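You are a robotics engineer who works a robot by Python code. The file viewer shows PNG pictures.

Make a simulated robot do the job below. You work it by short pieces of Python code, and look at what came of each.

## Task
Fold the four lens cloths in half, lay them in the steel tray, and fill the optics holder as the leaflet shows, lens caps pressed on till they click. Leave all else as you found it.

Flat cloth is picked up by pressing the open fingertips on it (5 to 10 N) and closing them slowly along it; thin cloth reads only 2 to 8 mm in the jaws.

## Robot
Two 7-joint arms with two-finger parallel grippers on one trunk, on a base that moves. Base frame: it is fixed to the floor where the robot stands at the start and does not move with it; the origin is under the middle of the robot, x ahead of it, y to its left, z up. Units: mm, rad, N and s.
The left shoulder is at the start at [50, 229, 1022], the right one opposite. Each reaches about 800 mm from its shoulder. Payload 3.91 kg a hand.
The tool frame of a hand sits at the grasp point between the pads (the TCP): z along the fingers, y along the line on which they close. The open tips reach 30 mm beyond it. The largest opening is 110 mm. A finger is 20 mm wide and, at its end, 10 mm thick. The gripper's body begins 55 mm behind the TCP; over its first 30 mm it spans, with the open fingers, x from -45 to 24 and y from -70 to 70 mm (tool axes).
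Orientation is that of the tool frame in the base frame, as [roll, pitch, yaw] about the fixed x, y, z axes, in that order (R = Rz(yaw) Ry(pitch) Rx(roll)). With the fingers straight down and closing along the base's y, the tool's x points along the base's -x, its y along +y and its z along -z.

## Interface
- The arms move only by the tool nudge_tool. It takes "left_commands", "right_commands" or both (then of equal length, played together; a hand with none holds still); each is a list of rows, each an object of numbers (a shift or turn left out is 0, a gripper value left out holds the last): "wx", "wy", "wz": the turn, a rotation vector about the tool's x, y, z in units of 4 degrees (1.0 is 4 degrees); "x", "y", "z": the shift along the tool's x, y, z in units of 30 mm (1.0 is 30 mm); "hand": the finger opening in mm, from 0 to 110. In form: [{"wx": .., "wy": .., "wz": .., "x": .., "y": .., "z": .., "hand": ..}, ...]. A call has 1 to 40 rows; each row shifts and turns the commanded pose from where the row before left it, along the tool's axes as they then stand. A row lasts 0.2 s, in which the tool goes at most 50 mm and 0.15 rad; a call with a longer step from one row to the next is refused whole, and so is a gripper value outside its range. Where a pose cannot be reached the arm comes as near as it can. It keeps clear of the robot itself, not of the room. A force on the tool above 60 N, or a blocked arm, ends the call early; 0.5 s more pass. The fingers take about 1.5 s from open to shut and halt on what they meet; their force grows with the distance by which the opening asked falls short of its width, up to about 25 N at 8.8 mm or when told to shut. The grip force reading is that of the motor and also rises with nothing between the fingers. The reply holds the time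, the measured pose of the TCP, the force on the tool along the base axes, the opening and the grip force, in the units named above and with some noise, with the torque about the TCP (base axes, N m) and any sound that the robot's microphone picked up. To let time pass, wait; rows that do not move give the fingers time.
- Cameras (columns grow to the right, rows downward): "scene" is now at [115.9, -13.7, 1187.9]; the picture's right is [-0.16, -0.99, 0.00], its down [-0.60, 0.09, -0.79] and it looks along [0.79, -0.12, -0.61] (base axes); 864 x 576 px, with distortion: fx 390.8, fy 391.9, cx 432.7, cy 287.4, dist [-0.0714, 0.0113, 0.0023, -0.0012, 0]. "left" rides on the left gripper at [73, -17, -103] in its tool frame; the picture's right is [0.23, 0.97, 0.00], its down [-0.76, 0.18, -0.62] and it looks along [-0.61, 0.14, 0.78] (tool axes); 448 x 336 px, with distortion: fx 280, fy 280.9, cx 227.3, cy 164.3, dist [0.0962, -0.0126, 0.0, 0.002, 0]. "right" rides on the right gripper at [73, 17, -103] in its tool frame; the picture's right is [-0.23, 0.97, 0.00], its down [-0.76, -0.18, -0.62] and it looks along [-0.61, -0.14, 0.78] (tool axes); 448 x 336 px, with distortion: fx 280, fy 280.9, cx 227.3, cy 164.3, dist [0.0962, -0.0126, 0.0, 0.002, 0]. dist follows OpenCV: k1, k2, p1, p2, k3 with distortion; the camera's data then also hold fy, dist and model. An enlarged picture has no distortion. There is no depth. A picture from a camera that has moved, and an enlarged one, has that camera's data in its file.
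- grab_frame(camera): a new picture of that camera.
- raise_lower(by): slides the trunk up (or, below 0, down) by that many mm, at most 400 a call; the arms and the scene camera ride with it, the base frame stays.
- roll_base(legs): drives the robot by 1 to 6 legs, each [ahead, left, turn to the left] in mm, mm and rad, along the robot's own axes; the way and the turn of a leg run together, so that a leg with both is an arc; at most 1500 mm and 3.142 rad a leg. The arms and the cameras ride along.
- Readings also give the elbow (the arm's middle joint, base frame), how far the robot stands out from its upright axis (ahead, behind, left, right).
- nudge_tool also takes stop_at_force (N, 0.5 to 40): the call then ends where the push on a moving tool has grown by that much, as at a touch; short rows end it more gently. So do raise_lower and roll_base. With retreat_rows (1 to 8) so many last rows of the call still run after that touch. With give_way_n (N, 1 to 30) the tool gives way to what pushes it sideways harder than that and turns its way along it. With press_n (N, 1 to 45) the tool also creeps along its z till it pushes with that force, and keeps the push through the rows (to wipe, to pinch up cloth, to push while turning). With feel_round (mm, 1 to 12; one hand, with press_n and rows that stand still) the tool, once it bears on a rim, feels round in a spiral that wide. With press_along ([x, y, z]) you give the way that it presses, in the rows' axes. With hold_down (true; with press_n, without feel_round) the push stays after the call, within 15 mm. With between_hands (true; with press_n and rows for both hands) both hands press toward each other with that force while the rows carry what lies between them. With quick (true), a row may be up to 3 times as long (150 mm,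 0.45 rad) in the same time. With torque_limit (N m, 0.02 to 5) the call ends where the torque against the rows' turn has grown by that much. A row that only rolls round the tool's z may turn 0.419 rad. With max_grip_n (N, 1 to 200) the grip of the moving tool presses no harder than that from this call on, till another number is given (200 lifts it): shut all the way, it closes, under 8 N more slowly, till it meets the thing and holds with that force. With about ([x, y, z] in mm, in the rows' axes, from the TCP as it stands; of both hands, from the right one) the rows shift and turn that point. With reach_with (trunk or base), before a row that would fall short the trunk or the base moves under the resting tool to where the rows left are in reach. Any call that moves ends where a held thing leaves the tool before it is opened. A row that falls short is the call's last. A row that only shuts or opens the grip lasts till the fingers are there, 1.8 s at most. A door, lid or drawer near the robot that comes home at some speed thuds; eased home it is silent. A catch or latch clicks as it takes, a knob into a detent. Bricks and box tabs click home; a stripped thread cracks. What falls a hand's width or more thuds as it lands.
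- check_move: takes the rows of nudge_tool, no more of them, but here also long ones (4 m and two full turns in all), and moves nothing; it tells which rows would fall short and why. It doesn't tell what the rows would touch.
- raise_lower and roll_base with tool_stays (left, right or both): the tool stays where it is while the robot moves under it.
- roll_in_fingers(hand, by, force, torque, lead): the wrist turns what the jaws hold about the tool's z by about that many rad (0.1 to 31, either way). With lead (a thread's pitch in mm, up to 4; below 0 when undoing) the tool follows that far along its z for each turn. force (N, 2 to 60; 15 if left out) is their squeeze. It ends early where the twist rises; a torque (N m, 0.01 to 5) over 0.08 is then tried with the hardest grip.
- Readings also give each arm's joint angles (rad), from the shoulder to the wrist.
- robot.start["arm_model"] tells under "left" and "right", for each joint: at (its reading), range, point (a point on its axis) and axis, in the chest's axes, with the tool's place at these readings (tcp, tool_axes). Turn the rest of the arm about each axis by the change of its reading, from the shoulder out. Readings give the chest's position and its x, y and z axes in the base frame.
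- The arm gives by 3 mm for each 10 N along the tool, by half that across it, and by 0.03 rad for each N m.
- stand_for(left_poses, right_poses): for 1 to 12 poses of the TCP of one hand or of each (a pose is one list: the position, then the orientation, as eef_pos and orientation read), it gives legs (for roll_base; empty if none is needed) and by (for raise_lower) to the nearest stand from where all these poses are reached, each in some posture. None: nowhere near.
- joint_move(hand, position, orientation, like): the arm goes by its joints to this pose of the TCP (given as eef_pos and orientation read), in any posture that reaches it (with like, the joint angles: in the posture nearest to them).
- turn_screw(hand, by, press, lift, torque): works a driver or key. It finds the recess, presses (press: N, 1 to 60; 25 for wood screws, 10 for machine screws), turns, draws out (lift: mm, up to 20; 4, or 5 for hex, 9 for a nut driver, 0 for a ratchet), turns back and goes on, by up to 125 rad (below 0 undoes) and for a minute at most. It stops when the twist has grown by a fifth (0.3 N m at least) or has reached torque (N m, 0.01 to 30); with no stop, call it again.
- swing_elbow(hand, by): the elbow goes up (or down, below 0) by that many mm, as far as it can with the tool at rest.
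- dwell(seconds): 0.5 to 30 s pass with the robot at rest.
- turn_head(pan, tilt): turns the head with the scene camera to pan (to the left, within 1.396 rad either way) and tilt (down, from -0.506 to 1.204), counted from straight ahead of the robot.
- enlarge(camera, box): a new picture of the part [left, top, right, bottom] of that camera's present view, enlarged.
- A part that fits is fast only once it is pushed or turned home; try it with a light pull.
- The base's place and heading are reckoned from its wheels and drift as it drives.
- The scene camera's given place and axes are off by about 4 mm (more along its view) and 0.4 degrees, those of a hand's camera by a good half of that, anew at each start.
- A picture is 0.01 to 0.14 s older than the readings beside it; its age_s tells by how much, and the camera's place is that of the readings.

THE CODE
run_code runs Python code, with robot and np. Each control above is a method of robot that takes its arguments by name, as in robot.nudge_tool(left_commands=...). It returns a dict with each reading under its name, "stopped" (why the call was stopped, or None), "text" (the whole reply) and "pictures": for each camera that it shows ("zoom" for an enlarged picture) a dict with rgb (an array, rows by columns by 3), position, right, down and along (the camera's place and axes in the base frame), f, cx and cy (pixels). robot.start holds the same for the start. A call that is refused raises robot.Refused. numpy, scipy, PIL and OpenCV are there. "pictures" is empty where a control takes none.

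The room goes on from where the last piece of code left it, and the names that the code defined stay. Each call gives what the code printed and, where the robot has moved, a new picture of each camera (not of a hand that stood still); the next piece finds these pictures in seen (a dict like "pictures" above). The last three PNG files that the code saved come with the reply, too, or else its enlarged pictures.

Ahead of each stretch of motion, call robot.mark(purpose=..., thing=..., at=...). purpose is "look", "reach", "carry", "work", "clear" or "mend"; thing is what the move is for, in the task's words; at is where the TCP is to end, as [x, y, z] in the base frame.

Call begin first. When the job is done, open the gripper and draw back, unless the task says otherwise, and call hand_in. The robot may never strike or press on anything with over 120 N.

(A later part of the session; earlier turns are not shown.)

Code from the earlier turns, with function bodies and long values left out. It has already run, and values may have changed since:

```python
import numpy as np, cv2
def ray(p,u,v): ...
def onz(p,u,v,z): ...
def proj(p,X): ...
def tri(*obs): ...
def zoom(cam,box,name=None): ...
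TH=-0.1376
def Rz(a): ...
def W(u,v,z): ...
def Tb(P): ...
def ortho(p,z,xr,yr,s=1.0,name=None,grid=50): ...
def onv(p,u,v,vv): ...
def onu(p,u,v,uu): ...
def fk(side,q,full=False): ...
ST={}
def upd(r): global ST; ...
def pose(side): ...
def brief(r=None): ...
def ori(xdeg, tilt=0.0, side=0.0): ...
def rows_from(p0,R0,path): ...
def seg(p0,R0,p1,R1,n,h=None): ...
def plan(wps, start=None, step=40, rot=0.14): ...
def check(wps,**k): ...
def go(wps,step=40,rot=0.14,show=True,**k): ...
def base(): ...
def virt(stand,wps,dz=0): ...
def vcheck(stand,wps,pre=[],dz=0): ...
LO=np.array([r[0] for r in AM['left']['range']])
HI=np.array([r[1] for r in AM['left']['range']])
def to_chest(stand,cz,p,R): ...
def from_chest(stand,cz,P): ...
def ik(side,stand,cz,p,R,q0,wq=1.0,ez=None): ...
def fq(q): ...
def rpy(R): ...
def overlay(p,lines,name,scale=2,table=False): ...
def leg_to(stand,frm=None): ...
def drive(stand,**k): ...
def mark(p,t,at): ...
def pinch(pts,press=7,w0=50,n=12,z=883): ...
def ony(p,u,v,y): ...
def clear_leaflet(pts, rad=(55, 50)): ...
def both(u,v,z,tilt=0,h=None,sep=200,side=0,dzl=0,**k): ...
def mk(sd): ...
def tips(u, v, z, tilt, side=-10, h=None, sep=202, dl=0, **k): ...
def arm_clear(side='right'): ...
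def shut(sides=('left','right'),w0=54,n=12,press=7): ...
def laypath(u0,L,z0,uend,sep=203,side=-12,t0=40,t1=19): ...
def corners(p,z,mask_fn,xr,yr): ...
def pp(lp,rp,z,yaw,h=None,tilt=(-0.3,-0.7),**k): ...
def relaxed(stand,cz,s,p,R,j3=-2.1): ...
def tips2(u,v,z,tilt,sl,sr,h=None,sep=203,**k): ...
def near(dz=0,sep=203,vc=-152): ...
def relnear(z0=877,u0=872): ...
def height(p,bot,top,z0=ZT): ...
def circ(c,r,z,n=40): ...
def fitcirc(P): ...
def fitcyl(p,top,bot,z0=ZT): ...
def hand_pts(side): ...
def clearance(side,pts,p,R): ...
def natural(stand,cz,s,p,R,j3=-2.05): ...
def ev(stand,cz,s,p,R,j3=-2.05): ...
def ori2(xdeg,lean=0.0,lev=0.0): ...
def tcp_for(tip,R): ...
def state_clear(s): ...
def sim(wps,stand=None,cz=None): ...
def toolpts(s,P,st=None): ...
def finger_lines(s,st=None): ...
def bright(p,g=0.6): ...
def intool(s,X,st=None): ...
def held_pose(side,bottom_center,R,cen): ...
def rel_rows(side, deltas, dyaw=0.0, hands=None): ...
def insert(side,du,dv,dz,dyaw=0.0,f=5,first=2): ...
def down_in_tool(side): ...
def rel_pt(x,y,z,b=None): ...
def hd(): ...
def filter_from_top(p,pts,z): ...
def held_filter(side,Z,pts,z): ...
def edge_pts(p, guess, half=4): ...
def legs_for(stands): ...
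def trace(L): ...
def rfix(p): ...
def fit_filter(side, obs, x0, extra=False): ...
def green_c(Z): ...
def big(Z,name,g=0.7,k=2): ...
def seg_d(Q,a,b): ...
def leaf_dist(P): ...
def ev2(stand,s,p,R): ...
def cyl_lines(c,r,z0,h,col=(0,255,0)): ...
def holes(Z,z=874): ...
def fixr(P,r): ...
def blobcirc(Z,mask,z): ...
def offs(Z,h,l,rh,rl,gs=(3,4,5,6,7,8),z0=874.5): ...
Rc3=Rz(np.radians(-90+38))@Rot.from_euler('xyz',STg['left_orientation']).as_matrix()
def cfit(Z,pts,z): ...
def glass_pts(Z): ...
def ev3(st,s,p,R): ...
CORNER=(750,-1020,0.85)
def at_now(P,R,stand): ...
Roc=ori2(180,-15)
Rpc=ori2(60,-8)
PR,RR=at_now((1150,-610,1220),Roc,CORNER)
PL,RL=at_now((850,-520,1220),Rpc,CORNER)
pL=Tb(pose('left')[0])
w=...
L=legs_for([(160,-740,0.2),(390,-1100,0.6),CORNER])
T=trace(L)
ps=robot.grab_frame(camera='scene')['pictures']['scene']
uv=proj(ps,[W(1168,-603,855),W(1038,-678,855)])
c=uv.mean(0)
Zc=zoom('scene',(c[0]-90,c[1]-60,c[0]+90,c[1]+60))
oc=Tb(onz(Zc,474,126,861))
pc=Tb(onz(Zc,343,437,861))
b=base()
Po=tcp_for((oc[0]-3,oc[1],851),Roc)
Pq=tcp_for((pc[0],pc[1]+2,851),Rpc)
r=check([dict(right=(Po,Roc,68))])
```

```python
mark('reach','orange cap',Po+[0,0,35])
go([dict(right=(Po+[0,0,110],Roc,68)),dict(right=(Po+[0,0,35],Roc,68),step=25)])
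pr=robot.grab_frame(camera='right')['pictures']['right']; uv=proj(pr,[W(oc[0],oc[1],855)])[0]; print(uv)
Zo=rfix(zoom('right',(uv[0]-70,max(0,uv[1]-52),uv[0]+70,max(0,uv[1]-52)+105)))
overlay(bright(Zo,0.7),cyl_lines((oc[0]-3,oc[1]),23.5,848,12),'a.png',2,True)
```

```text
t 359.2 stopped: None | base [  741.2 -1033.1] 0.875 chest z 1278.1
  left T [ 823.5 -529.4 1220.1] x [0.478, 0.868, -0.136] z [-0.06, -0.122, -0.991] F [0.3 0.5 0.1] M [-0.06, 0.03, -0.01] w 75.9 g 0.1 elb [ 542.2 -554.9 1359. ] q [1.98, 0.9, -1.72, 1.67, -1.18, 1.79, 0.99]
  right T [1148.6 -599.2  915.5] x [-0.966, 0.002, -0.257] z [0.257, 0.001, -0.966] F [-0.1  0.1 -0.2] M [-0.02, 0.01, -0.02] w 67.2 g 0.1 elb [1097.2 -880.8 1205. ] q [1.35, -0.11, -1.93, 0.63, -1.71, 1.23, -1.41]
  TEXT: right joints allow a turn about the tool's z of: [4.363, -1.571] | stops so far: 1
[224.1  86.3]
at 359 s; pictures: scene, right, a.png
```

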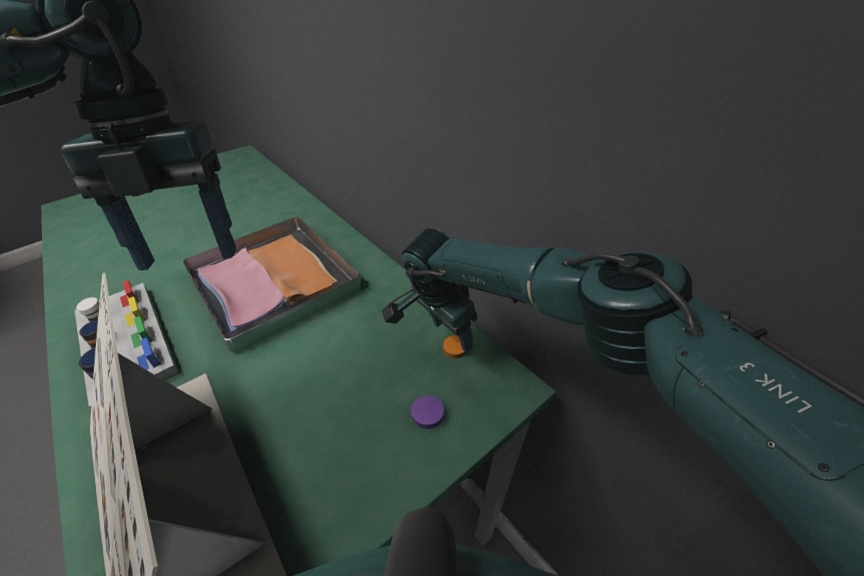

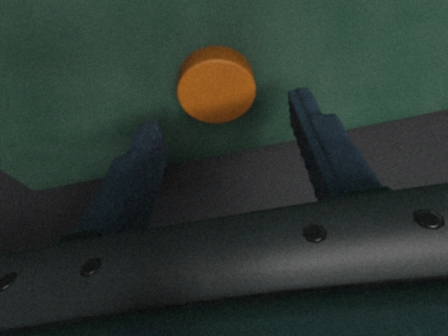

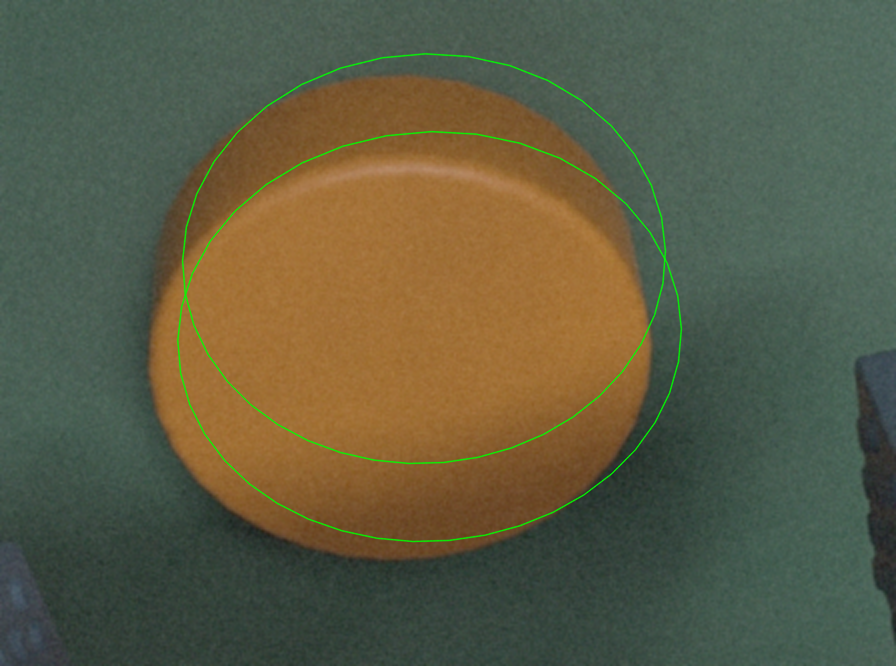

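```python
pb=np.array([(390,75),(300,92),(225,140),(165,215),(480,88),(560,128),(615,195)])/2
c2=fixr(np.array([Tb(onz(Zo,u,v,848)) for u,v in pb]),23.6); print(c2)
Po=tcp_for((c2[0][0]+2,c2[0][1]+0.8,851),Roc); print(Po)
mark('reach','orange cap',Po)
go([dict(right=(Po+[0,0,8],Roc,64),step=14)],show=False)
r=go([dict(right=(Po+[0,0,-7],Roc,None),step=2)],stop_at_force=3.5)
print(Tb(toolpts('right',[[10,0,30]])[0]))
Zo=rfix(zoom('right',(145,60,305,180))); big(Zo,'a.png')
```

```text
(array([1158.1, -602.6]), np.float64(0.27329732257681627))
[1152.4 -601.8  880. ]
t 362.0 stopped: stopped in row 7 (right hand): the force on the tool changed by as much as was asked; the commanded pose now lies on the row's line, as far along as the tool got | base [  741.2 -1033.1] 0.875 chest z 1278.0
  left T [ 823.4 -529.5 1220. ] x [0.476, 0.869, -0.136] z [-0.059, -0.122, -0.991] F [0.2 0.5 0.2] M [-0.06, 0.03, -0.01] w 75.9 g 0.1 elb [ 542.2 -554.9 1359. ] q [1.98, 0.9, -1.72, 1.67, -1.18, 1.79, 0.99]
  right T [1153.3 -601.9  879.1] x [-0.965, -0.0, -0.262] z [0.262, -0.004, -0.965] F [-0.2 -0.  -0.4] M [0.01, -0.02, -0.02] w 64.3 g 0.0 elb [1073.6 -877.2 1179. ] q [1.26, -0.18, -1.94, 0.45, -1.72, 1.17, -1.49]
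  TEXT: right joints allow a turn about the tool's z of: [4.538, -1.396] | stops so far: 1 | stopped in row 7 (right hand): the force on the tool changed by as much as was asked; the commanded pose now lies on the row's line, as far along as the tool got
[1151.5 -602.   847.5]
at 362 s; pictures: scene, right, a.png
```

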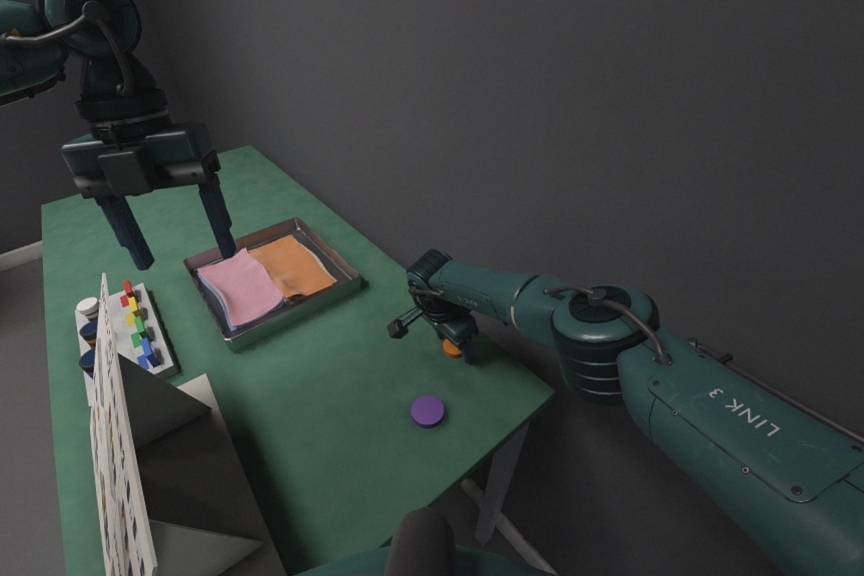

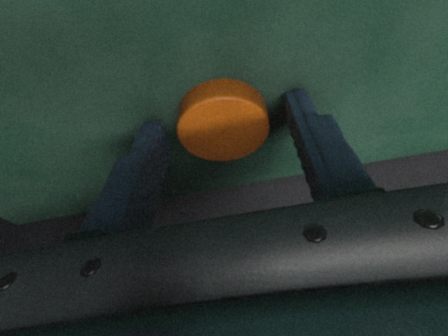

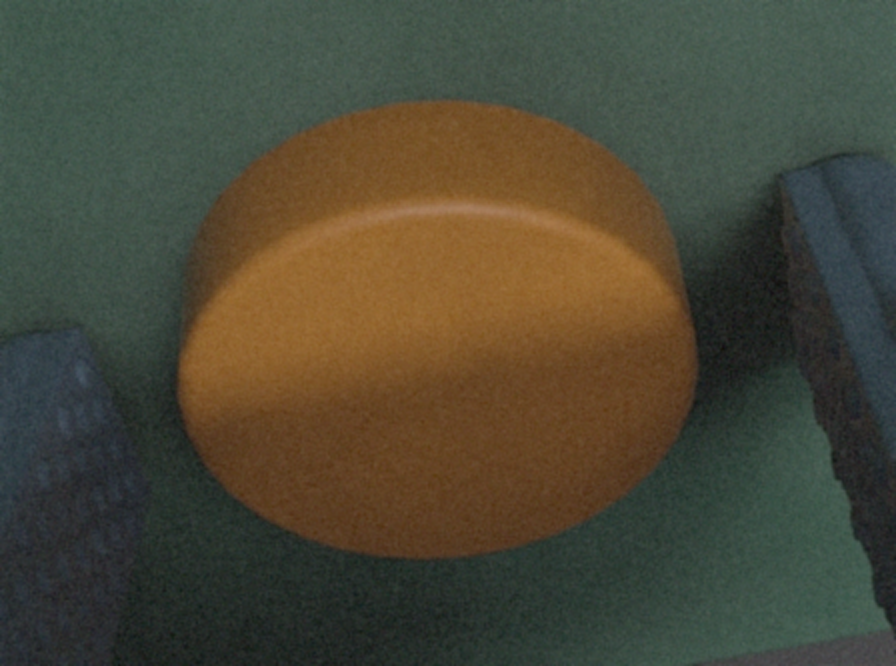

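```python
mark('reach','orange cap',Tb(pose('right')[0]))
pR=Tb(pose('right')[0])+[0,0,0.3]
r=go([dict(right=(pR,None,56),n=1),dict(right=(None,None,0),n=1),dict(right=(None,None,0),n=2)])
Zo=rfix(zoom('right',(145,60,305,180))); big(Zo,'a.png'); STo=dict(ST)
w=[dict(right=(pR+[0,0,50],Roc,None),left=((840,-535,1205),Rpc,76),step=25),
   dict(right=((1150,-600,1255),ori2(165,-15),None),left=((880,-590,1030),Rpc,76)),
   dict(left=(Pq+[-25,12,70],Rpc,76)),dict(left=(Pq+[0,0,35],Rpc,76),step=25)]
sim(w); r=check(w)
```

```text
t 363.4 stopped: None | base [  741.2 -1033.1] 0.875 chest z 1278.1
  left T [ 823.5 -529.3 1220. ] x [0.476, 0.869, -0.136] z [-0.059, -0.122, -0.991] F [0.2 0.4 0.3] M [-0.05, 0.03, -0.01] w 75.9 g 0.0 elb [ 542.2 -554.9 1359. ] q [1.98, 0.9, -1.72, 1.67, -1.18, 1.79, 0.99]
  right T [1152.5 -601.3  879. ] x [-0.965, -0.0, -0.262] z [0.262, -0.006, -0.965] F [ 0.2 -0.1 -0.2] M [0.01, 0.0, -0.02] w 45.4 g 24.9 elb [1072.4 -876.2 1178.8] q [1.26, -0.18, -1.94, 0.44, -1.72, 1.17, -1.49]
  TEXT: right joints allow a turn about the tool's z of: [4.538, -1.396] | stops so far: 1
left ['e0 j4 1.68 j7 1.0 cl(148, 153)', 'e0 j4 1.79 j7 1.2 cl(75, 88)', 'e0 j4 1.39 j7 1.3 cl(219, 62)', 'e0 j4 1.23 j7 1.2 cl(232, 47)']
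right ['e0 j4 0.72 j7 -1.4 cl(295, 335)', 'e0 j4 0.56 j7 -1.4 cl(356, 386)']
19 rows: every row is in reach
at 363 s; pictures: scene, right, a.png
```

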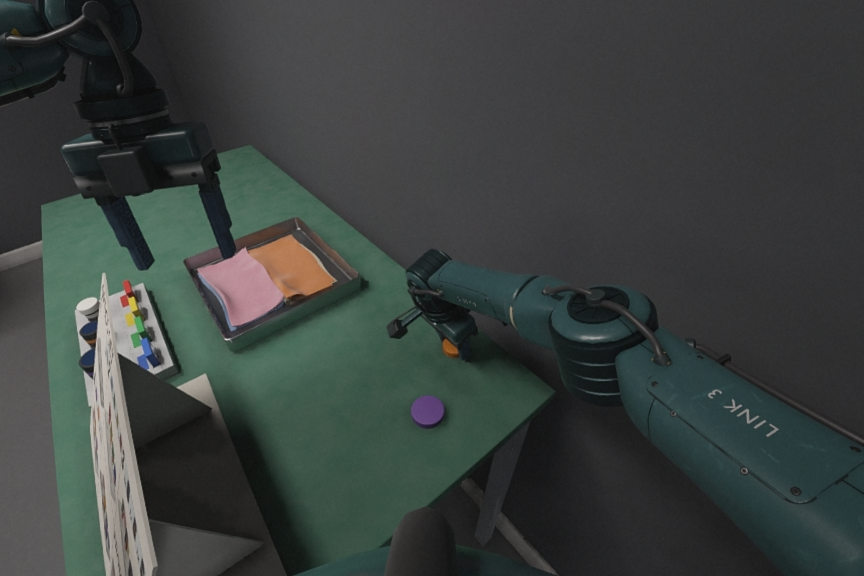

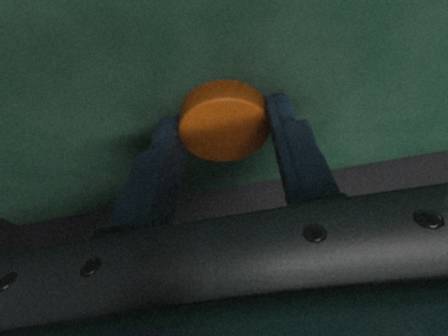

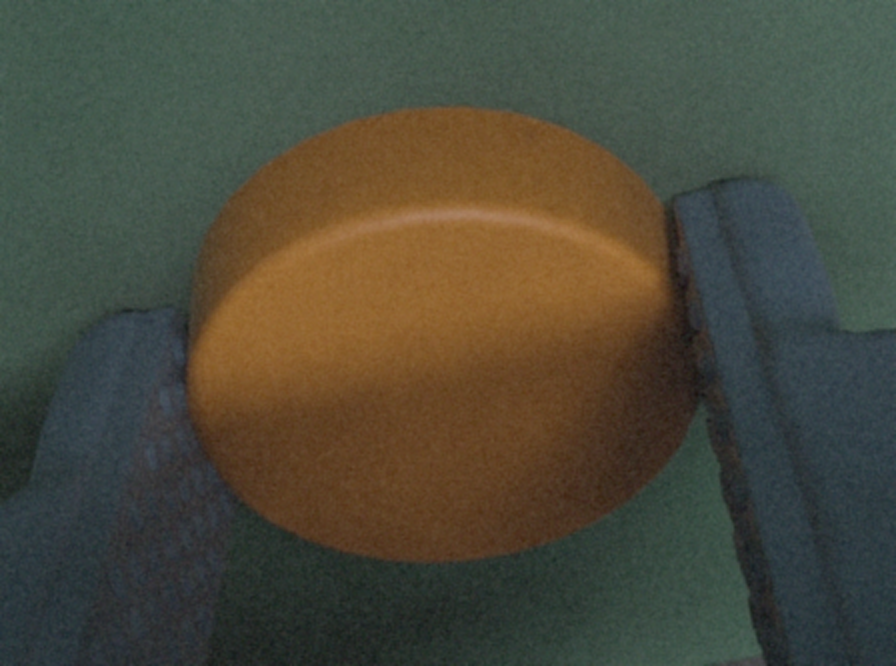

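```python
pb=np.array([(445,106),(350,120),(270,160),(205,235),(530,118),(600,150),(660,205)])/2
c2=fixr(np.array([Tb(onz(Zo,u,v,847.3)) for u,v in pb]),23.6); CCO=intool('right',W(*c2[0],847.3)); Rog=pose('right')[1]; Zog=Zo; print(c2,CCO)
def balls(s,q,p,R):
    pts=from_chest(base(),ST['chest position'][2],fk(s,q,True)[2]); Rt=Rz(-TH)@R; t=np.linspace(0,1,8)[:,None]
    B=[np.c_[pts[1]+t*(pts[3]-pts[1]),np.full(8,58)],np.c_[pts[3]+t*(pts[5]-pts[3]),np.full(8,52)],np.c_[pts[5]+t*(p-120*Rt[:,2]-pts[5]),np.full(8,46)]]
    H=np.r_[hand_pts(s),[[0,y,z] for y in(-45,0,45) for z in(0,30)]]@Rt.T+p; B.append(np.c_[H,np.full(len(H),8)]); return np.concatenate(B)
def armgap(w):
    cur={s:(Tb(pose(s)[0]),pose(s)[1]) for s in('left','right')}; q={s:np.array(ST[s+'_joint angles']) for s in cur}; out=[]
    for wp in w:
        tg={s:((np.array(wp[s][0],float),wp[s][1]) if s in wp else cur[s]) for s in cur}
        S={s:seg(*cur[s],*tg[s],5) for s in cur}; o=[]
        for k in range(5):
            B={}
            for s in cur:
                p,R,_=S[s][k]; q[s],e,_=ik(s,base(),ST['chest position'][2],p,R,q[s]); B[s]=balls(s,q[s],p,R)
            D=np.linalg.norm(B['left'][:,None,:3]-B['right'][None,:,:3],axis=2)-B['left'][:,None,3]-B['right'][None,:,3]; o.append(round(D.min()))
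        out.append(o); cur=tg
    return out
print(armgap(w))
w2=[dict(right=(pR+[0,0,50],Roc,None),left=((825,-530,1215),Rpc,76),step=25),
   dict(right=((1150,-590,1240),ori2(150,-15),None),left=((850,-600,1090),Rpc,76)),
   dict(left=((930,-650,980),Rpc,76)),dict(left=(Pq+[-20,5,50],Rpc,76)),dict(left=(Pq+[0,0,35],Rpc,76),step=25)]
print(armgap(w2)); sim(w2)
```

```text
(array([1158.8, -601.2]), np.float64(0.14431471664776296)) [ 2.2  0.3 32.3]
[[209, 201, 193, 186, 178], [120, 70, 62, 76, 105], [97, 96, 101, 109, 93], [93, 94, 95, 96, 98]]
[[212, 208, 204, 200, 196], [143, 100, 83, 97, 119], [112, 109, 111, 118, 123], [118, 110, 99, 90, 83], [82, 81, 80, 80, 80]]
left ['e0 j4 1.69 j7 1.0 cl(153, 154)', 'e0 j4 1.93 j7 1.2 cl(53, 116)', 'e0 j4 1.74 j7 1.4 cl(136, 66)', 'e0 j4 1.35 j7 1.3 cl(219, 51)', 'e0 j4 1.23 j7 1.2 cl(232, 47)']
right ['e0 j4 0.72 j7 -1.4 cl(295, 335)', 'e3 j4 0.13 j7 -1.3 cl(356, 338)']
at 363 s; pictures: none, as the robot has not moved
```

```python
w[1]['right']=((1148,-603,1248),ori2(168,-15),None)
mark('reach','purple cap (orange cap lifted meanwhile)',Pq+[0,0,35])
go(w); print(state_clear('left'))
pl=robot.grab_frame(camera='left')['pictures']['left']; uv=proj(pl,[W(pc[0],pc[1],855)])[0]; print(uv)
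Zl=zoom('left',(uv[0]-80,max(0,uv[1]-60),uv[0]+80,max(0,uv[1]-60)+120))
overlay(bright(Zl,0.7),cyl_lines((pc[0],pc[1]+2),27.5,846.5,12),'a.png',2,True)
```

```text
t 367.4 stopped: None | base [  741.2 -1033.1] 0.875 chest z 1278.3
  left T [1032.8 -669.4  916.7] x [0.496, 0.857, -0.141] z [-0.069, -0.122, -0.99] F [ 0.2  0.4 -0.2] M [-0.07, 0.03, 0.0] w 75.9 g 0.1 elb [ 770.8 -600.9 1216. ] q [1.39, 0.14, -1.88, 1.22, -1.49, 1.24, 1.23]
  right T [1148.  -604.9 1247.9] x [-0.945, 0.198, -0.259] z [0.254, -0.049, -0.966] F [ 0.1 -0.1 -0.6] M [0.01, 0.01, -0.03] w 45.4 g 25.0 elb [1100.9 -891.2 1377. ] q [1.91, -0.08, -1.71, 0.68, -1.49, 1.79, -1.35]
  TEXT: left joints allow a turn about the tool's z of: [4.189, -1.745] | right joints allow a turn about the tool's z of: [4.363, -1.571] | stops so far: 1
(232, 50)
[230.   89.8]
at 367 s; pictures: scene, right, left, a.png
```

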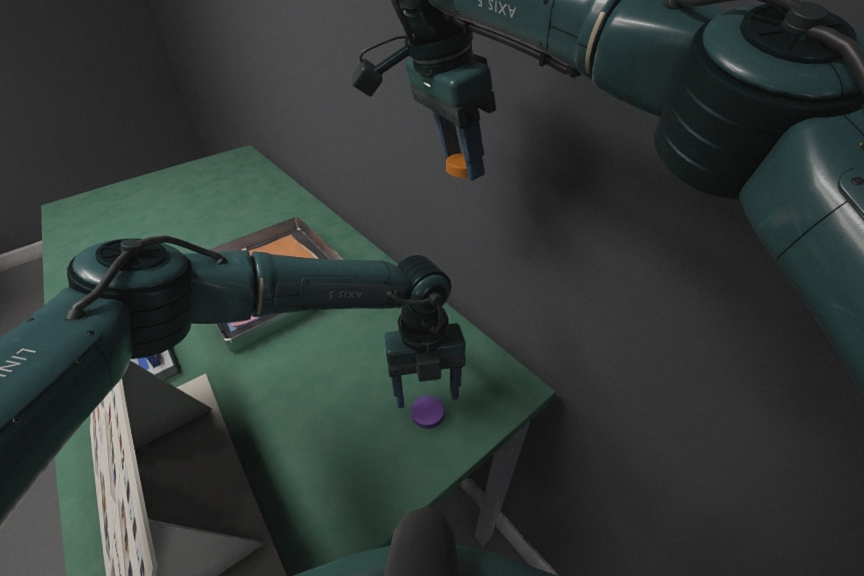

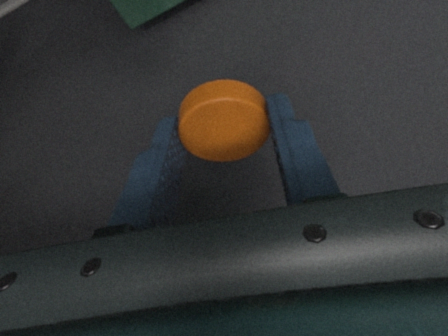

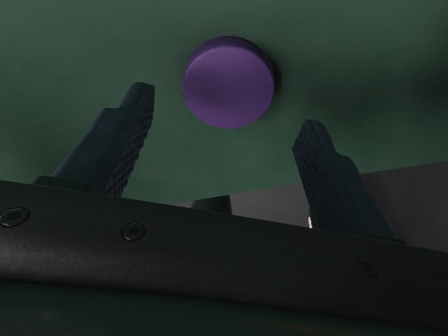

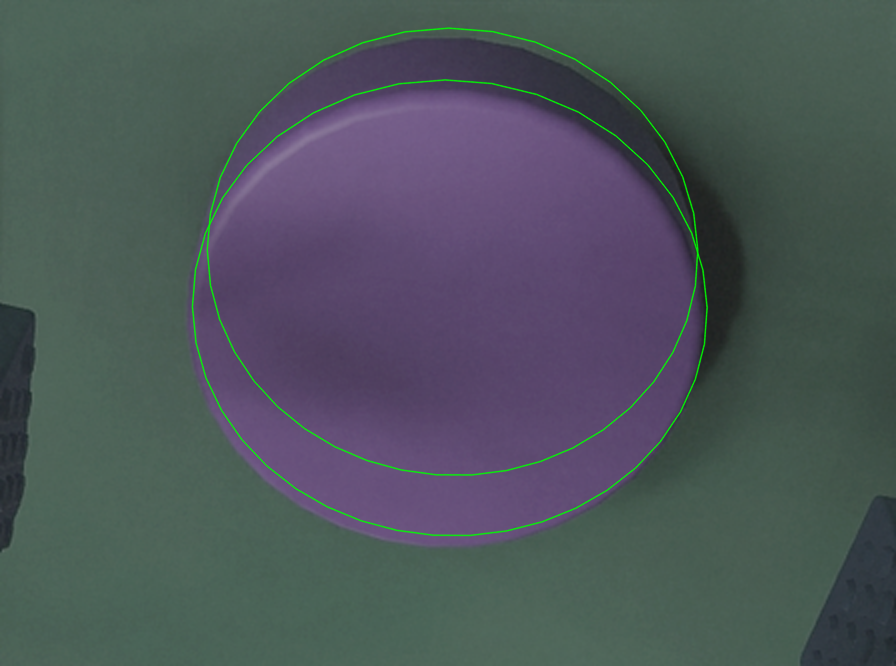

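```python
pb=np.array([(447,37),(360,48),(285,90),(225,165),(540,53),(615,98),(670,165)])/2
c2=fixr(np.array([Tb(onz(Zl,u,v,846.5)) for u,v in pb]),27.6); print(c2)
xh=np.array([0.5,0.866])
Pq=tcp_for((*(c2[0]-1.0*xh),849),Rpc); print(Pq)
mark('reach','purple cap',Pq)
go([dict(left=(Pq+[0,0,8],Rpc,72),step=15)],show=False)
r=go([dict(left=(Pq+[0,0,-7],Rpc,None),step=2)],stop_at_force=3.5)
print(Tb(toolpts('left',[[10,0,30]])[0]),state_clear('left'))
```

```text
(array([1029.7, -672.8]), np.float64(0.1526472209730123))
[1031.3 -670.   878.7]
t 370.4 stopped: stopped in row 7 (left hand): the force on the tool changed by as much as was asked; the commanded pose now lies on the row's line, as far along as the tool got | base [  741.2 -1033.1] 0.875 chest z 1278.2
  left T [1031.5 -669.2  877.7] x [0.496, 0.857, -0.141] z [-0.069, -0.122, -0.99] F [0.1 0.2 0.4] M [-0.06, 0.05, 0.01] w 71.8 g 0.1 elb [ 775.1 -611.4 1192.8] q [1.31, 0.11, -1.91, 1.13, -1.51, 1.19, 1.19]
  right T [1148.  -604.9 1247.8] x [-0.945, 0.198, -0.259] z [0.254, -0.049, -0.966] F [ 0.  -0.2 -0.7] M [0.04, -0.01, -0.02] w 45.4 g 25.2 elb [1100.9 -891.2 1377. ] q [1.91, -0.08, -1.71, 0.68, -1.49, 1.79, -1.35]
  TEXT: left joints allow a turn about the tool's z of: [4.189, -1.745] | stops so far: 1 | stopped in row 7 (left hand): the force on the tool changed by as much as was asked; the commanded pose now lies on the row's line, as far along as the tool got
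[1034.4 -664.3  846.6] (217, 32)
at 370 s; pictures: scene, left
```

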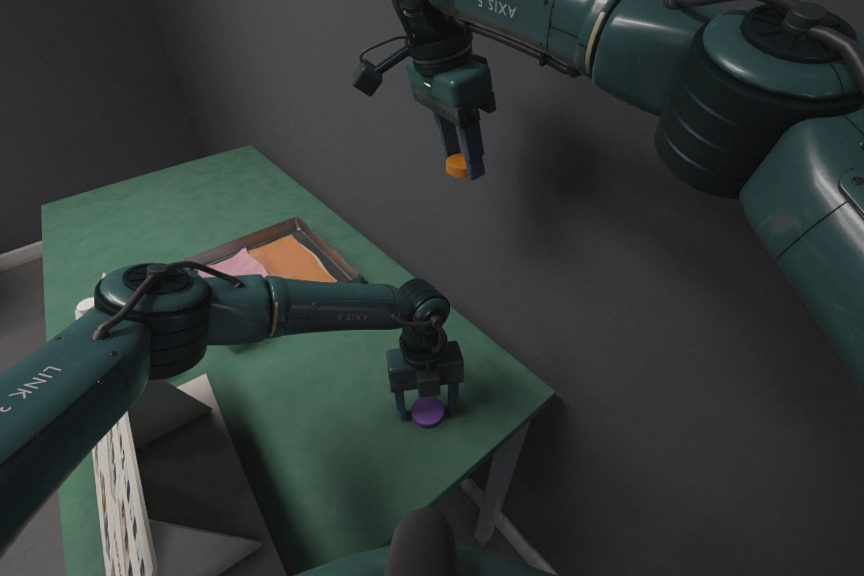

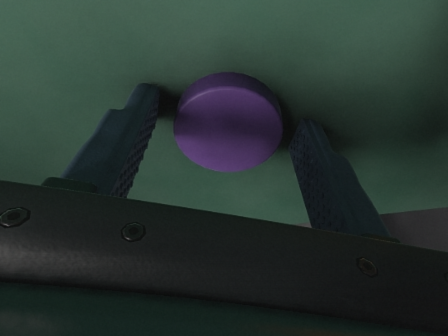

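```python
pL=Tb(pose('left')[0])+[0,0,0.3]
mark('reach','purple cap',pL)
r=go([dict(left=(pL,None,64),n=1),dict(left=(None,None,0),n=1),dict(left=(None,None,0),n=2)])
Zlg=zoom('left',(148,60,308,180)); big(Zlg,'a.png'); STp=dict(ST); Rpg2=pose('left')[1]
w=[dict(left=(pL+[-8,3,50],Rpc,None),step=25),dict(left=((900,-600,1020),Rpc,None)),dict(left=((835,-530,1222),Rpc,None))]
print(armgap(w)); sim(w); r=check(w)
HOLD=(280,-200,0)
for st in[(280,-200,0),(280,-250,0),(260,-260,0)]:
    print(st,'R',ev2(st,'right',(631,-158,905),ori2(90,-15)))
    for x in(60,75,90): print('   L',x,ev2(st,'left',(631,-251,912),ori2(x,-8)))
```

```text
t 371.7 stopped: None | base [  741.2 -1033.1] 0.875 chest z 1278.3
  left T [1031.5 -669.2  877.7] x [0.496, 0.857, -0.141] z [-0.069, -0.122, -0.99] F [0.3 0.3 0.2] M [-0.05, 0.03, 0.0] w 53.2 g 24.8 elb [ 775.1 -611.4 1192.8] q [1.31, 0.11, -1.91, 1.13, -1.51, 1.19, 1.19]
  right T [1148.  -604.9 1247.8] x [-0.945, 0.198, -0.259] z [0.254, -0.049, -0.966] F [ 0.1 -0.2 -0.5] M [0.03, 0.0, -0.02] w 45.4 g 24.8 elb [1100.9 -891.2 1377. ] q [1.91, -0.08, -1.71, 0.68, -1.49, 1.79, -1.35]
  TEXT: left joints allow a turn about the tool's z of: [4.189, -1.745] | stops so far: 1
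[[116, 109, 103, 96, 90], [100, 103, 93, 87, 89], [78, 80, 85, 91, 94]]
left ['e0 j4 1.29 j7 1.3 cl(228, 54)', 'e0 j4 1.75 j7 1.2 cl(96, 85)', 'e0 j4 1.65 j7 1.0 cl(163, 154)']
14 rows: every row is in reach
(280, -200, 0) R e0 j4 1.50 j2 -0.08 j7 0.1 cl(138, 76) | e0 j4 1.50 j2 -0.25 j7 0.1 cl(138, 129)
   L 60 e0 j4 1.70 j2 0.16 j7 2.6 cl(17, 70) | e0 j4 1.70 j2 -0.02 j7 2.6 cl(17, 70)
   L 75 e0 j4 1.74 j2 0.17 j7 2.9 cl(33, 74) | e0 j4 1.74 j2 -0.01 j7 2.9 cl(33, 74)
   L 90 e5 j4 1.78 j2 0.03 j7 -3.0 cl(36, 77) | e4 j4 1.78 j2 0.00 j7 -3.0 cl(36, 77)
(280, -250, 0) R e0 j4 1.30 j2 -0.24 j7 0.0 cl(138, 83) | e0 j4 1.30 j2 -0.37 j7 0.0 cl(138, 122)
   L 60 e0 j4 1.83 j2 0.32 j7 2.6 cl(17, 70) | e0 j4 1.83 j2 0.15 j7 2.6 cl(17, 70)
   L 75 e0 j4 1.86 j2 0.27 j7 2.9 cl(33, 74) | e0 j4 1.86 j2 0.17 j7 2.9 cl(33, 74)
   L 90 e4 j4 1.90 j2 0.11 j7 -3.0 cl(36, 77) | e1 j4 1.88 j2 0.36 j7 3.0 cl(36, 77)
(260, -260, 0) R e0 j4 1.18 j2 -0.29 j7 -0.1 cl(138, 99) | e0 j4 1.18 j2 -0.37 j7 -0.1 cl(138, 122)
   L 60 e0 j4 1.78 j2 0.34 j7 2.5 cl(17, 70) | e0 j4 1.78 j2 0.19 j7 2.5 cl(17, 70)
   L 75 e0 j4 1.81 j2 0.36 j7 2.8 cl(33, 74) | e0 j4 1.81 j2 0.20 j7 2.8 cl(33, 74)
   L 90 e7 j4 1.82 j2 -0.04 j7 3.0 cl(36, 77) | e1 j4 1.84 j2 0.41 j7 3.0 cl(36, 77)
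at 372 s; pictures: scene, left, a.png
```

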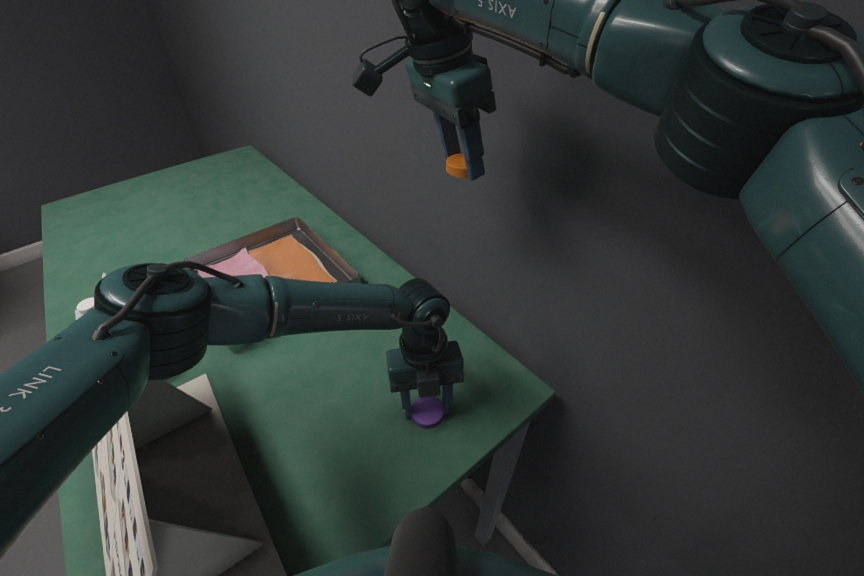

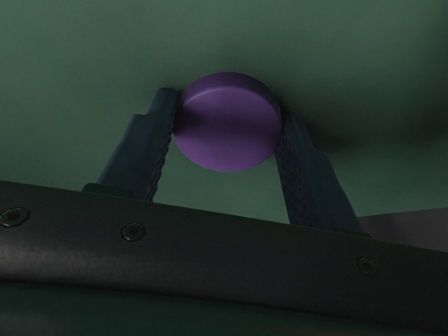

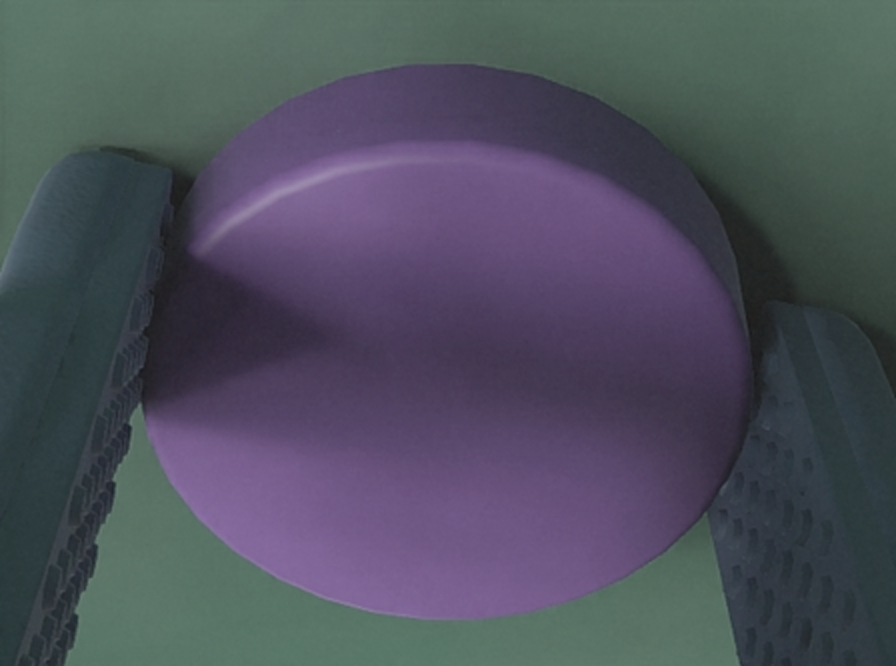

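```python
pb=np.array([(445,64),(350,76),(270,112),(205,175),(540,77),(625,118),(700,185)])/2
c2=fixr(np.array([Tb(onz(Zlg,u,v,846.3)) for u,v in pb]),27.6); CCP=intool('left',W(*c2[0],846.3)); print(c2,CCP)
print(LO,HI)
for st in[(280,-200,0),(230,-260,0.0),(230,-300,0.2),(250,-330,0.3)]:
    print(st,'R',ev2(st,'right',(631,-158,905),ori2(90,-15)))
    for x in(0,70,80,120,150,180): print('   L',x,ev2(st,'left',(631,-251,912),ori2(x,-8)))
```

```text
(array([1029.1, -673.7]), np.float64(0.20566163311337604)) [-0.6  0.  31.8]
[-1.2 -0.4 -2.6  0.  -2.9 -2.  -3. ] [3.  2.6 2.6 2.5 2.9 2.  3. ]
(280, -200, 0) R e0 j4 1.50 j2 -0.08 j7 0.1 cl(138, 76) | e0 j4 1.50 j2 -0.25 j7 0.1 cl(138, 129)
   L 0 e0 j4 1.57 j2 0.07 j7 1.5 cl(10, 50) | e0 j4 1.57 j2 -0.10 j7 1.4 cl(10, 50)
   L 70 e0 j4 1.73 j2 0.16 j7 2.8 cl(27, 73) | e0 j4 1.73 j2 -0.01 j7 2.8 cl(27, 73)
   L 80 e0 j4 1.75 j2 0.21 j7 3.0 cl(39, 75) | e0 j4 1.75 j2 -0.14 j7 3.0 cl(39, 75)
   L 120 e0 j4 1.80 j2 0.16 j7 -2.5 cl(43, 80) | e0 j4 1.80 j2 -0.03 j7 -2.4 cl(43, 80)
   L 150 e0 j4 1.80 j2 0.13 j7 -1.9 cl(37, 78) | e0 j4 1.80 j2 -0.05 j7 -1.8 cl(37, 78)
   L 180 e0 j4 1.77 j2 0.07 j7 -1.3 cl(11, 72) | e0 j4 1.77 j2 -0.13 j7 -1.2 cl(11, 72)
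(230, -260, 0.0) R e0 j4 1.05 j2 -0.31 j7 -0.2 cl(138, 119) | e0 j4 1.05 j2 -0.37 j7 -0.2 cl(138, 134)
   L 0 e0 j4 1.54 j2 0.22 j7 1.3 cl(10, 50) | e0 j4 1.54 j2 0.08 j7 1.2 cl(10, 50)
   L 70 e0 j4 1.69 j2 0.33 j7 2.6 cl(27, 73) | e0 j4 1.69 j2 0.18 j7 2.6 cl(27, 73)
   L 80 e0 j4 1.71 j2 0.30 j7 2.8 cl(39, 75) | e0 j4 1.71 j2 0.19 j7 2.8 cl(39, 75)
   L 120 e0 j4 1.78 j2 0.34 j7 -2.7 cl(43, 80) | e0 j4 1.78 j2 0.19 j7 -2.6 cl(43, 80)
   L 150 e0 j4 1.80 j2 0.31 j7 -2.1 cl(37, 78) | e0 j4 1.80 j2 0.15 j7 -2.0 cl(37, 78)
   L 180 e0 j4 1.77 j2 0.26 j7 -1.5 cl(11, 72) | e0 j4 1.77 j2 0.10 j7 -1.4 cl(11, 72)
(230, -300, 0.2) R e0 j4 1.11 j2 -0.18 j7 -0.0 cl(138, 98) | e0 j4 1.11 j2 -0.30 j7 -0.1 cl(138, 131)
   L 0 e0 j4 1.41 j2 0.08 j7 1.1 cl(10, 50) | e0 j4 1.41 j2 -0.06 j7 1.0 cl(10, 50)
   L 70 e0 j4 1.56 j2 0.19 j7 2.4 cl(27, 73) | e0 j4 1.56 j2 0.04 j7 2.3 cl(27, 73)
   L 80 e0 j4 1.59 j2 0.16 j7 2.6 cl(39, 75) | e0 j4 1.59 j2 0.05 j7 2.6 cl(39, 75)
   L 120 e0 j4 1.67 j2 0.22 j7 -2.9 cl(43, 80) | e0 j4 1.67 j2 0.06 j7 -2.8 cl(43, 80)
   L 150 e0 j4 1.69 j2 0.20 j7 -2.3 cl(37, 78) | e0 j4 1.69 j2 0.03 j7 -2.2 cl(37, 78)
   L 180 e0 j4 1.68 j2 0.15 j7 -1.7 cl(11, 72) | e0 j4 1.68 j2 -0.02 j7 -1.6 cl(11, 72)
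(250, -330, 0.3) R e0 j4 1.16 j2 -0.15 j7 0.1 cl(138, 78) | e0 j4 1.16 j2 -0.27 j7 0.0 cl(138, 119)
   L 0 e0 j4 1.46 j2 0.06 j7 1.1 cl(10, 50) | e0 j4 1.46 j2 -0.08 j7 1.0 cl(10, 50)
   L 70 e0 j4 1.59 j2 0.18 j7 2.3 cl(27, 73) | e0 j4 1.59 j2 0.02 j7 2.3 cl(27, 73)
   L 80 e0 j4 1.62 j2 0.18 j7 2.5 cl(39, 75) | e0 j4 1.62 j2 0.03 j7 2.5 cl(39, 75)
   L 120 e0 j4 1.70 j2 0.21 j7 -2.9 cl(43, 80) | e0 j4 1.70 j2 0.04 j7 -2.9 cl(43, 80)
   L 150 e0 j4 1.73 j2 0.19 j7 -2.3 cl(37, 78) | e0 j4 1.73 j2 0.02 j7 -2.3 cl(37, 78)
   L 180 e0 j4 1.72 j2 0.15 j7 -1.8 cl(11, 72) | e0 j4 1.72 j2 -0.02 j7 -1.7 cl(11, 72)
at 372 s; pictures: none, as the robot has not moved
```

```python
HOLD=(230,-300,0.2)
mark('carry','purple and orange caps to their lenses',(835,-530,1222))
go(w,show=False); print(state_clear('left'),ST['stopped'])
L=legs_for([(390,-1105,0.6),(155,-740,0.25),HOLD]); T=trace(L); print(np.hypot(T[:,0]-565,T[:,1]+735).min())
b=base(); pR=Tb(pose('right')[0]); rel=Rz(-b[2])@np.array([pR[0]-b[0],pR[1]-b[1],0])
mark('carry','purple and orange caps to their lenses',rel_pt(rel[0],rel[1],pR[2],np.array(HOLD)))
r=upd(robot.roll_base(legs=L)); brief(); print(state_clear('left'),state_clear('right'))
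ps=robot.grab_frame(camera='scene')['pictures']['scene']; uv=proj(ps,[W(640,-160,890)])[0]; print(uv)
Zh=zoom('scene',(uv[0]-105,uv[1]-70,uv[0]+105,uv[1]+70),'b.png')
```

```text
(165, 154) None
337.44659560597745
t 384.8 stopped: None | base [ 225.3 -299.2] 0.186 chest z 1278.6
  left T [ 618.    28.1 1222.5] x [0.928, 0.347, -0.138] z [-0.131, -0.043, -0.99] F [ 0.7  0.6 -0.1] M [-0.08, 0.1, 0.0] w 53.2 g 24.9 elb [ 388.9  188.9 1362. ] q [1.98, 0.85, -1.71, 1.65, -1.18, 1.8, 0.99]
  right T [ 813.1 -226.3 1247.8] x [-0.603, 0.755, -0.259] z [0.164, -0.2, -0.966] F [ 0.   0.  -0.5] M [0.01, -0.02, -0.02] w 45.4 g 24.6 elb [ 593.8 -417.5 1376.9] q [1.91, -0.08, -1.71, 0.68, -1.49, 1.79, -1.35]
  TEXT: stops so far: 1
(348, 399) (195, 235)
[394.3 416.9]
at 385 s; pictures: scene, right, left, b.png
```

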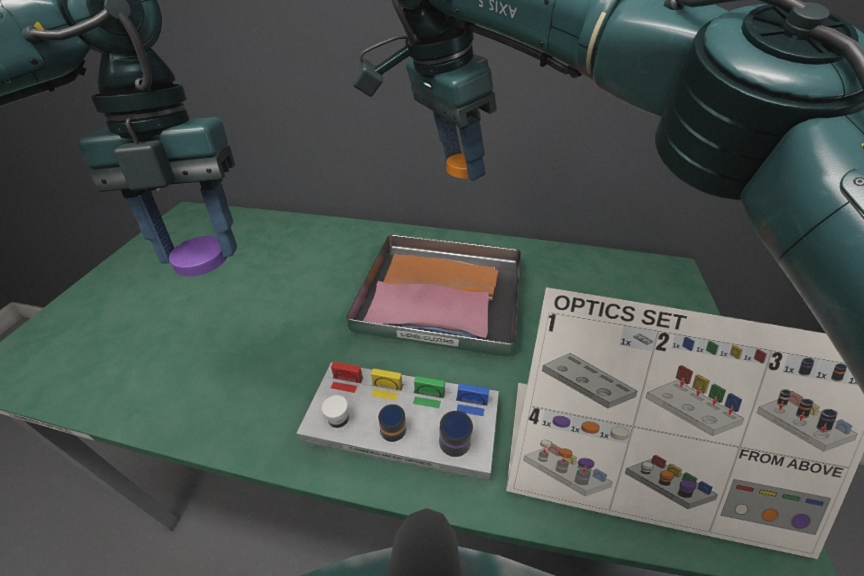

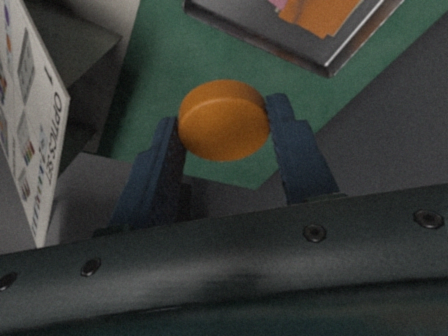

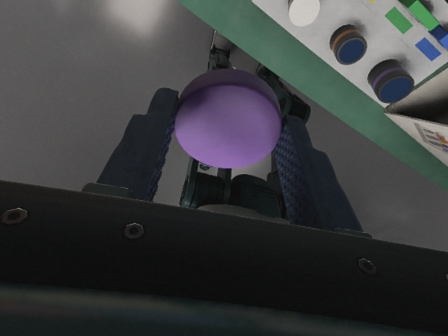

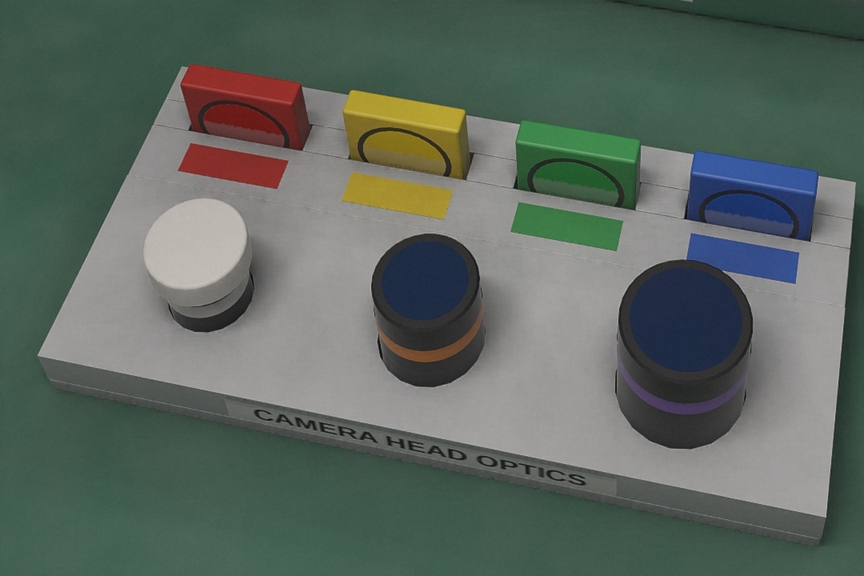

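```python
lo=Tb(onz(Zh,424,277,915)); lp=Tb(onz(Zh,686,317,923)); print(lo,lp,Tb(onz(Zh,196,244,910)))
Ro3=Rz(np.radians(90-180))@Rog; Rp3=Rz(np.radians(88-60))@Rpg2
print(Tb(Ro3[:,0]*100),Tb(Rp3[:,0]*100))
P1=held_pose('right',(lo[0]-3.5,lo[1]-2-12,948),Ro3,CCO); print(P1)
w=[dict(right=((690,-185,1160),ori2(100,-15),None),left=((610,110,1180),Rz(np.radians(-20))@Rp3,None)),dict(right=(P1+[0,0,50],Ro3,None),left=((610,140,1130),Rp3,None)),dict(right=(P1,Ro3,None),step=25)]
print(armgap(w)); sim(w); r=check(w)
```

```text
[ 628.5 -160.1  915. ] [ 626.1 -257.7  923. ] [628.7 -70.3 910. ]
[ -0.   96.5 -26.2] [  3.6  98.9 -14.1]
[ 624.9 -167.7  979.7]
[[93, 82, 73, 75, 85], [86, 90, 96, 105, 116], [122, 128, 135, 142, 146]]
left ['e0 j4 1.64 j7 1.6 cl(408, 466)', 'e0 j4 1.64 j7 1.8 cl(440, 482)']
right ['e0 j4 1.18 j7 -0.4 cl(162, 199)', 'e0 j4 1.31 j7 0.0 cl(136, 140)', 'e0 j4 1.26 j7 -0.0 cl(129, 117)']
12 rows: every row is in reach
at 385 s; pictures: scene
```

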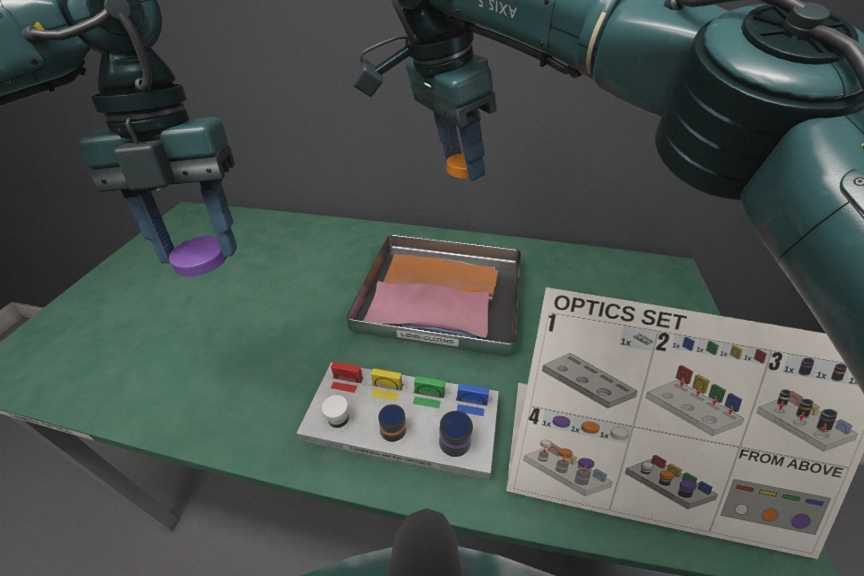

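```python
mark('carry','orange cap to the orange lens',P1)
go(w)
Zr=rfix(zoom('right',(135,20,315,165))); big(Zr,'a.png')
uv=proj(robot.grab_frame(camera='scene')['pictures']['scene'],[W(lo[0],lo[1]-5,930)])[0]
Zs=zoom('scene',(uv[0]-54,uv[1]-36,uv[0]+54,uv[1]+36),'b.png')
```

```text
t 388.2 stopped: None | base [ 225.2 -299.5] 0.186 chest z 1278.8
  left T [ 610.1  138.8 1130.5] x [0.04, 0.99, -0.138] z [-0.004, -0.138, -0.99] F [0.6 0.3 0.1] M [-0.03, 0.08, -0.02] w 53.2 g 24.8 elb [ 317.4  230.7 1319.1] q [1.89, 1.15, -1.86, 1.64, -1.31, 1.53, 1.81]
  right T [ 625.  -168.6  981. ] x [0.0, 0.966, -0.259] z [-0.007, -0.259, -0.966] F [-0.1 -0.2 -0.3] M [0.03, -0.02, -0.01] w 45.4 g 25.0 elb [ 605.2 -404.7 1254.8] q [1.51, -0.11, -1.89, 1.26, -1.53, 1.52, -0.0]
  TEXT: left joints allow a turn about the tool's z of: [4.712, -1.222] | right joints allow a turn about the tool's z of: [2.967, -2.967] | stops so far: 1
at 388 s; pictures: scene, right, left, a.png, b.png
```

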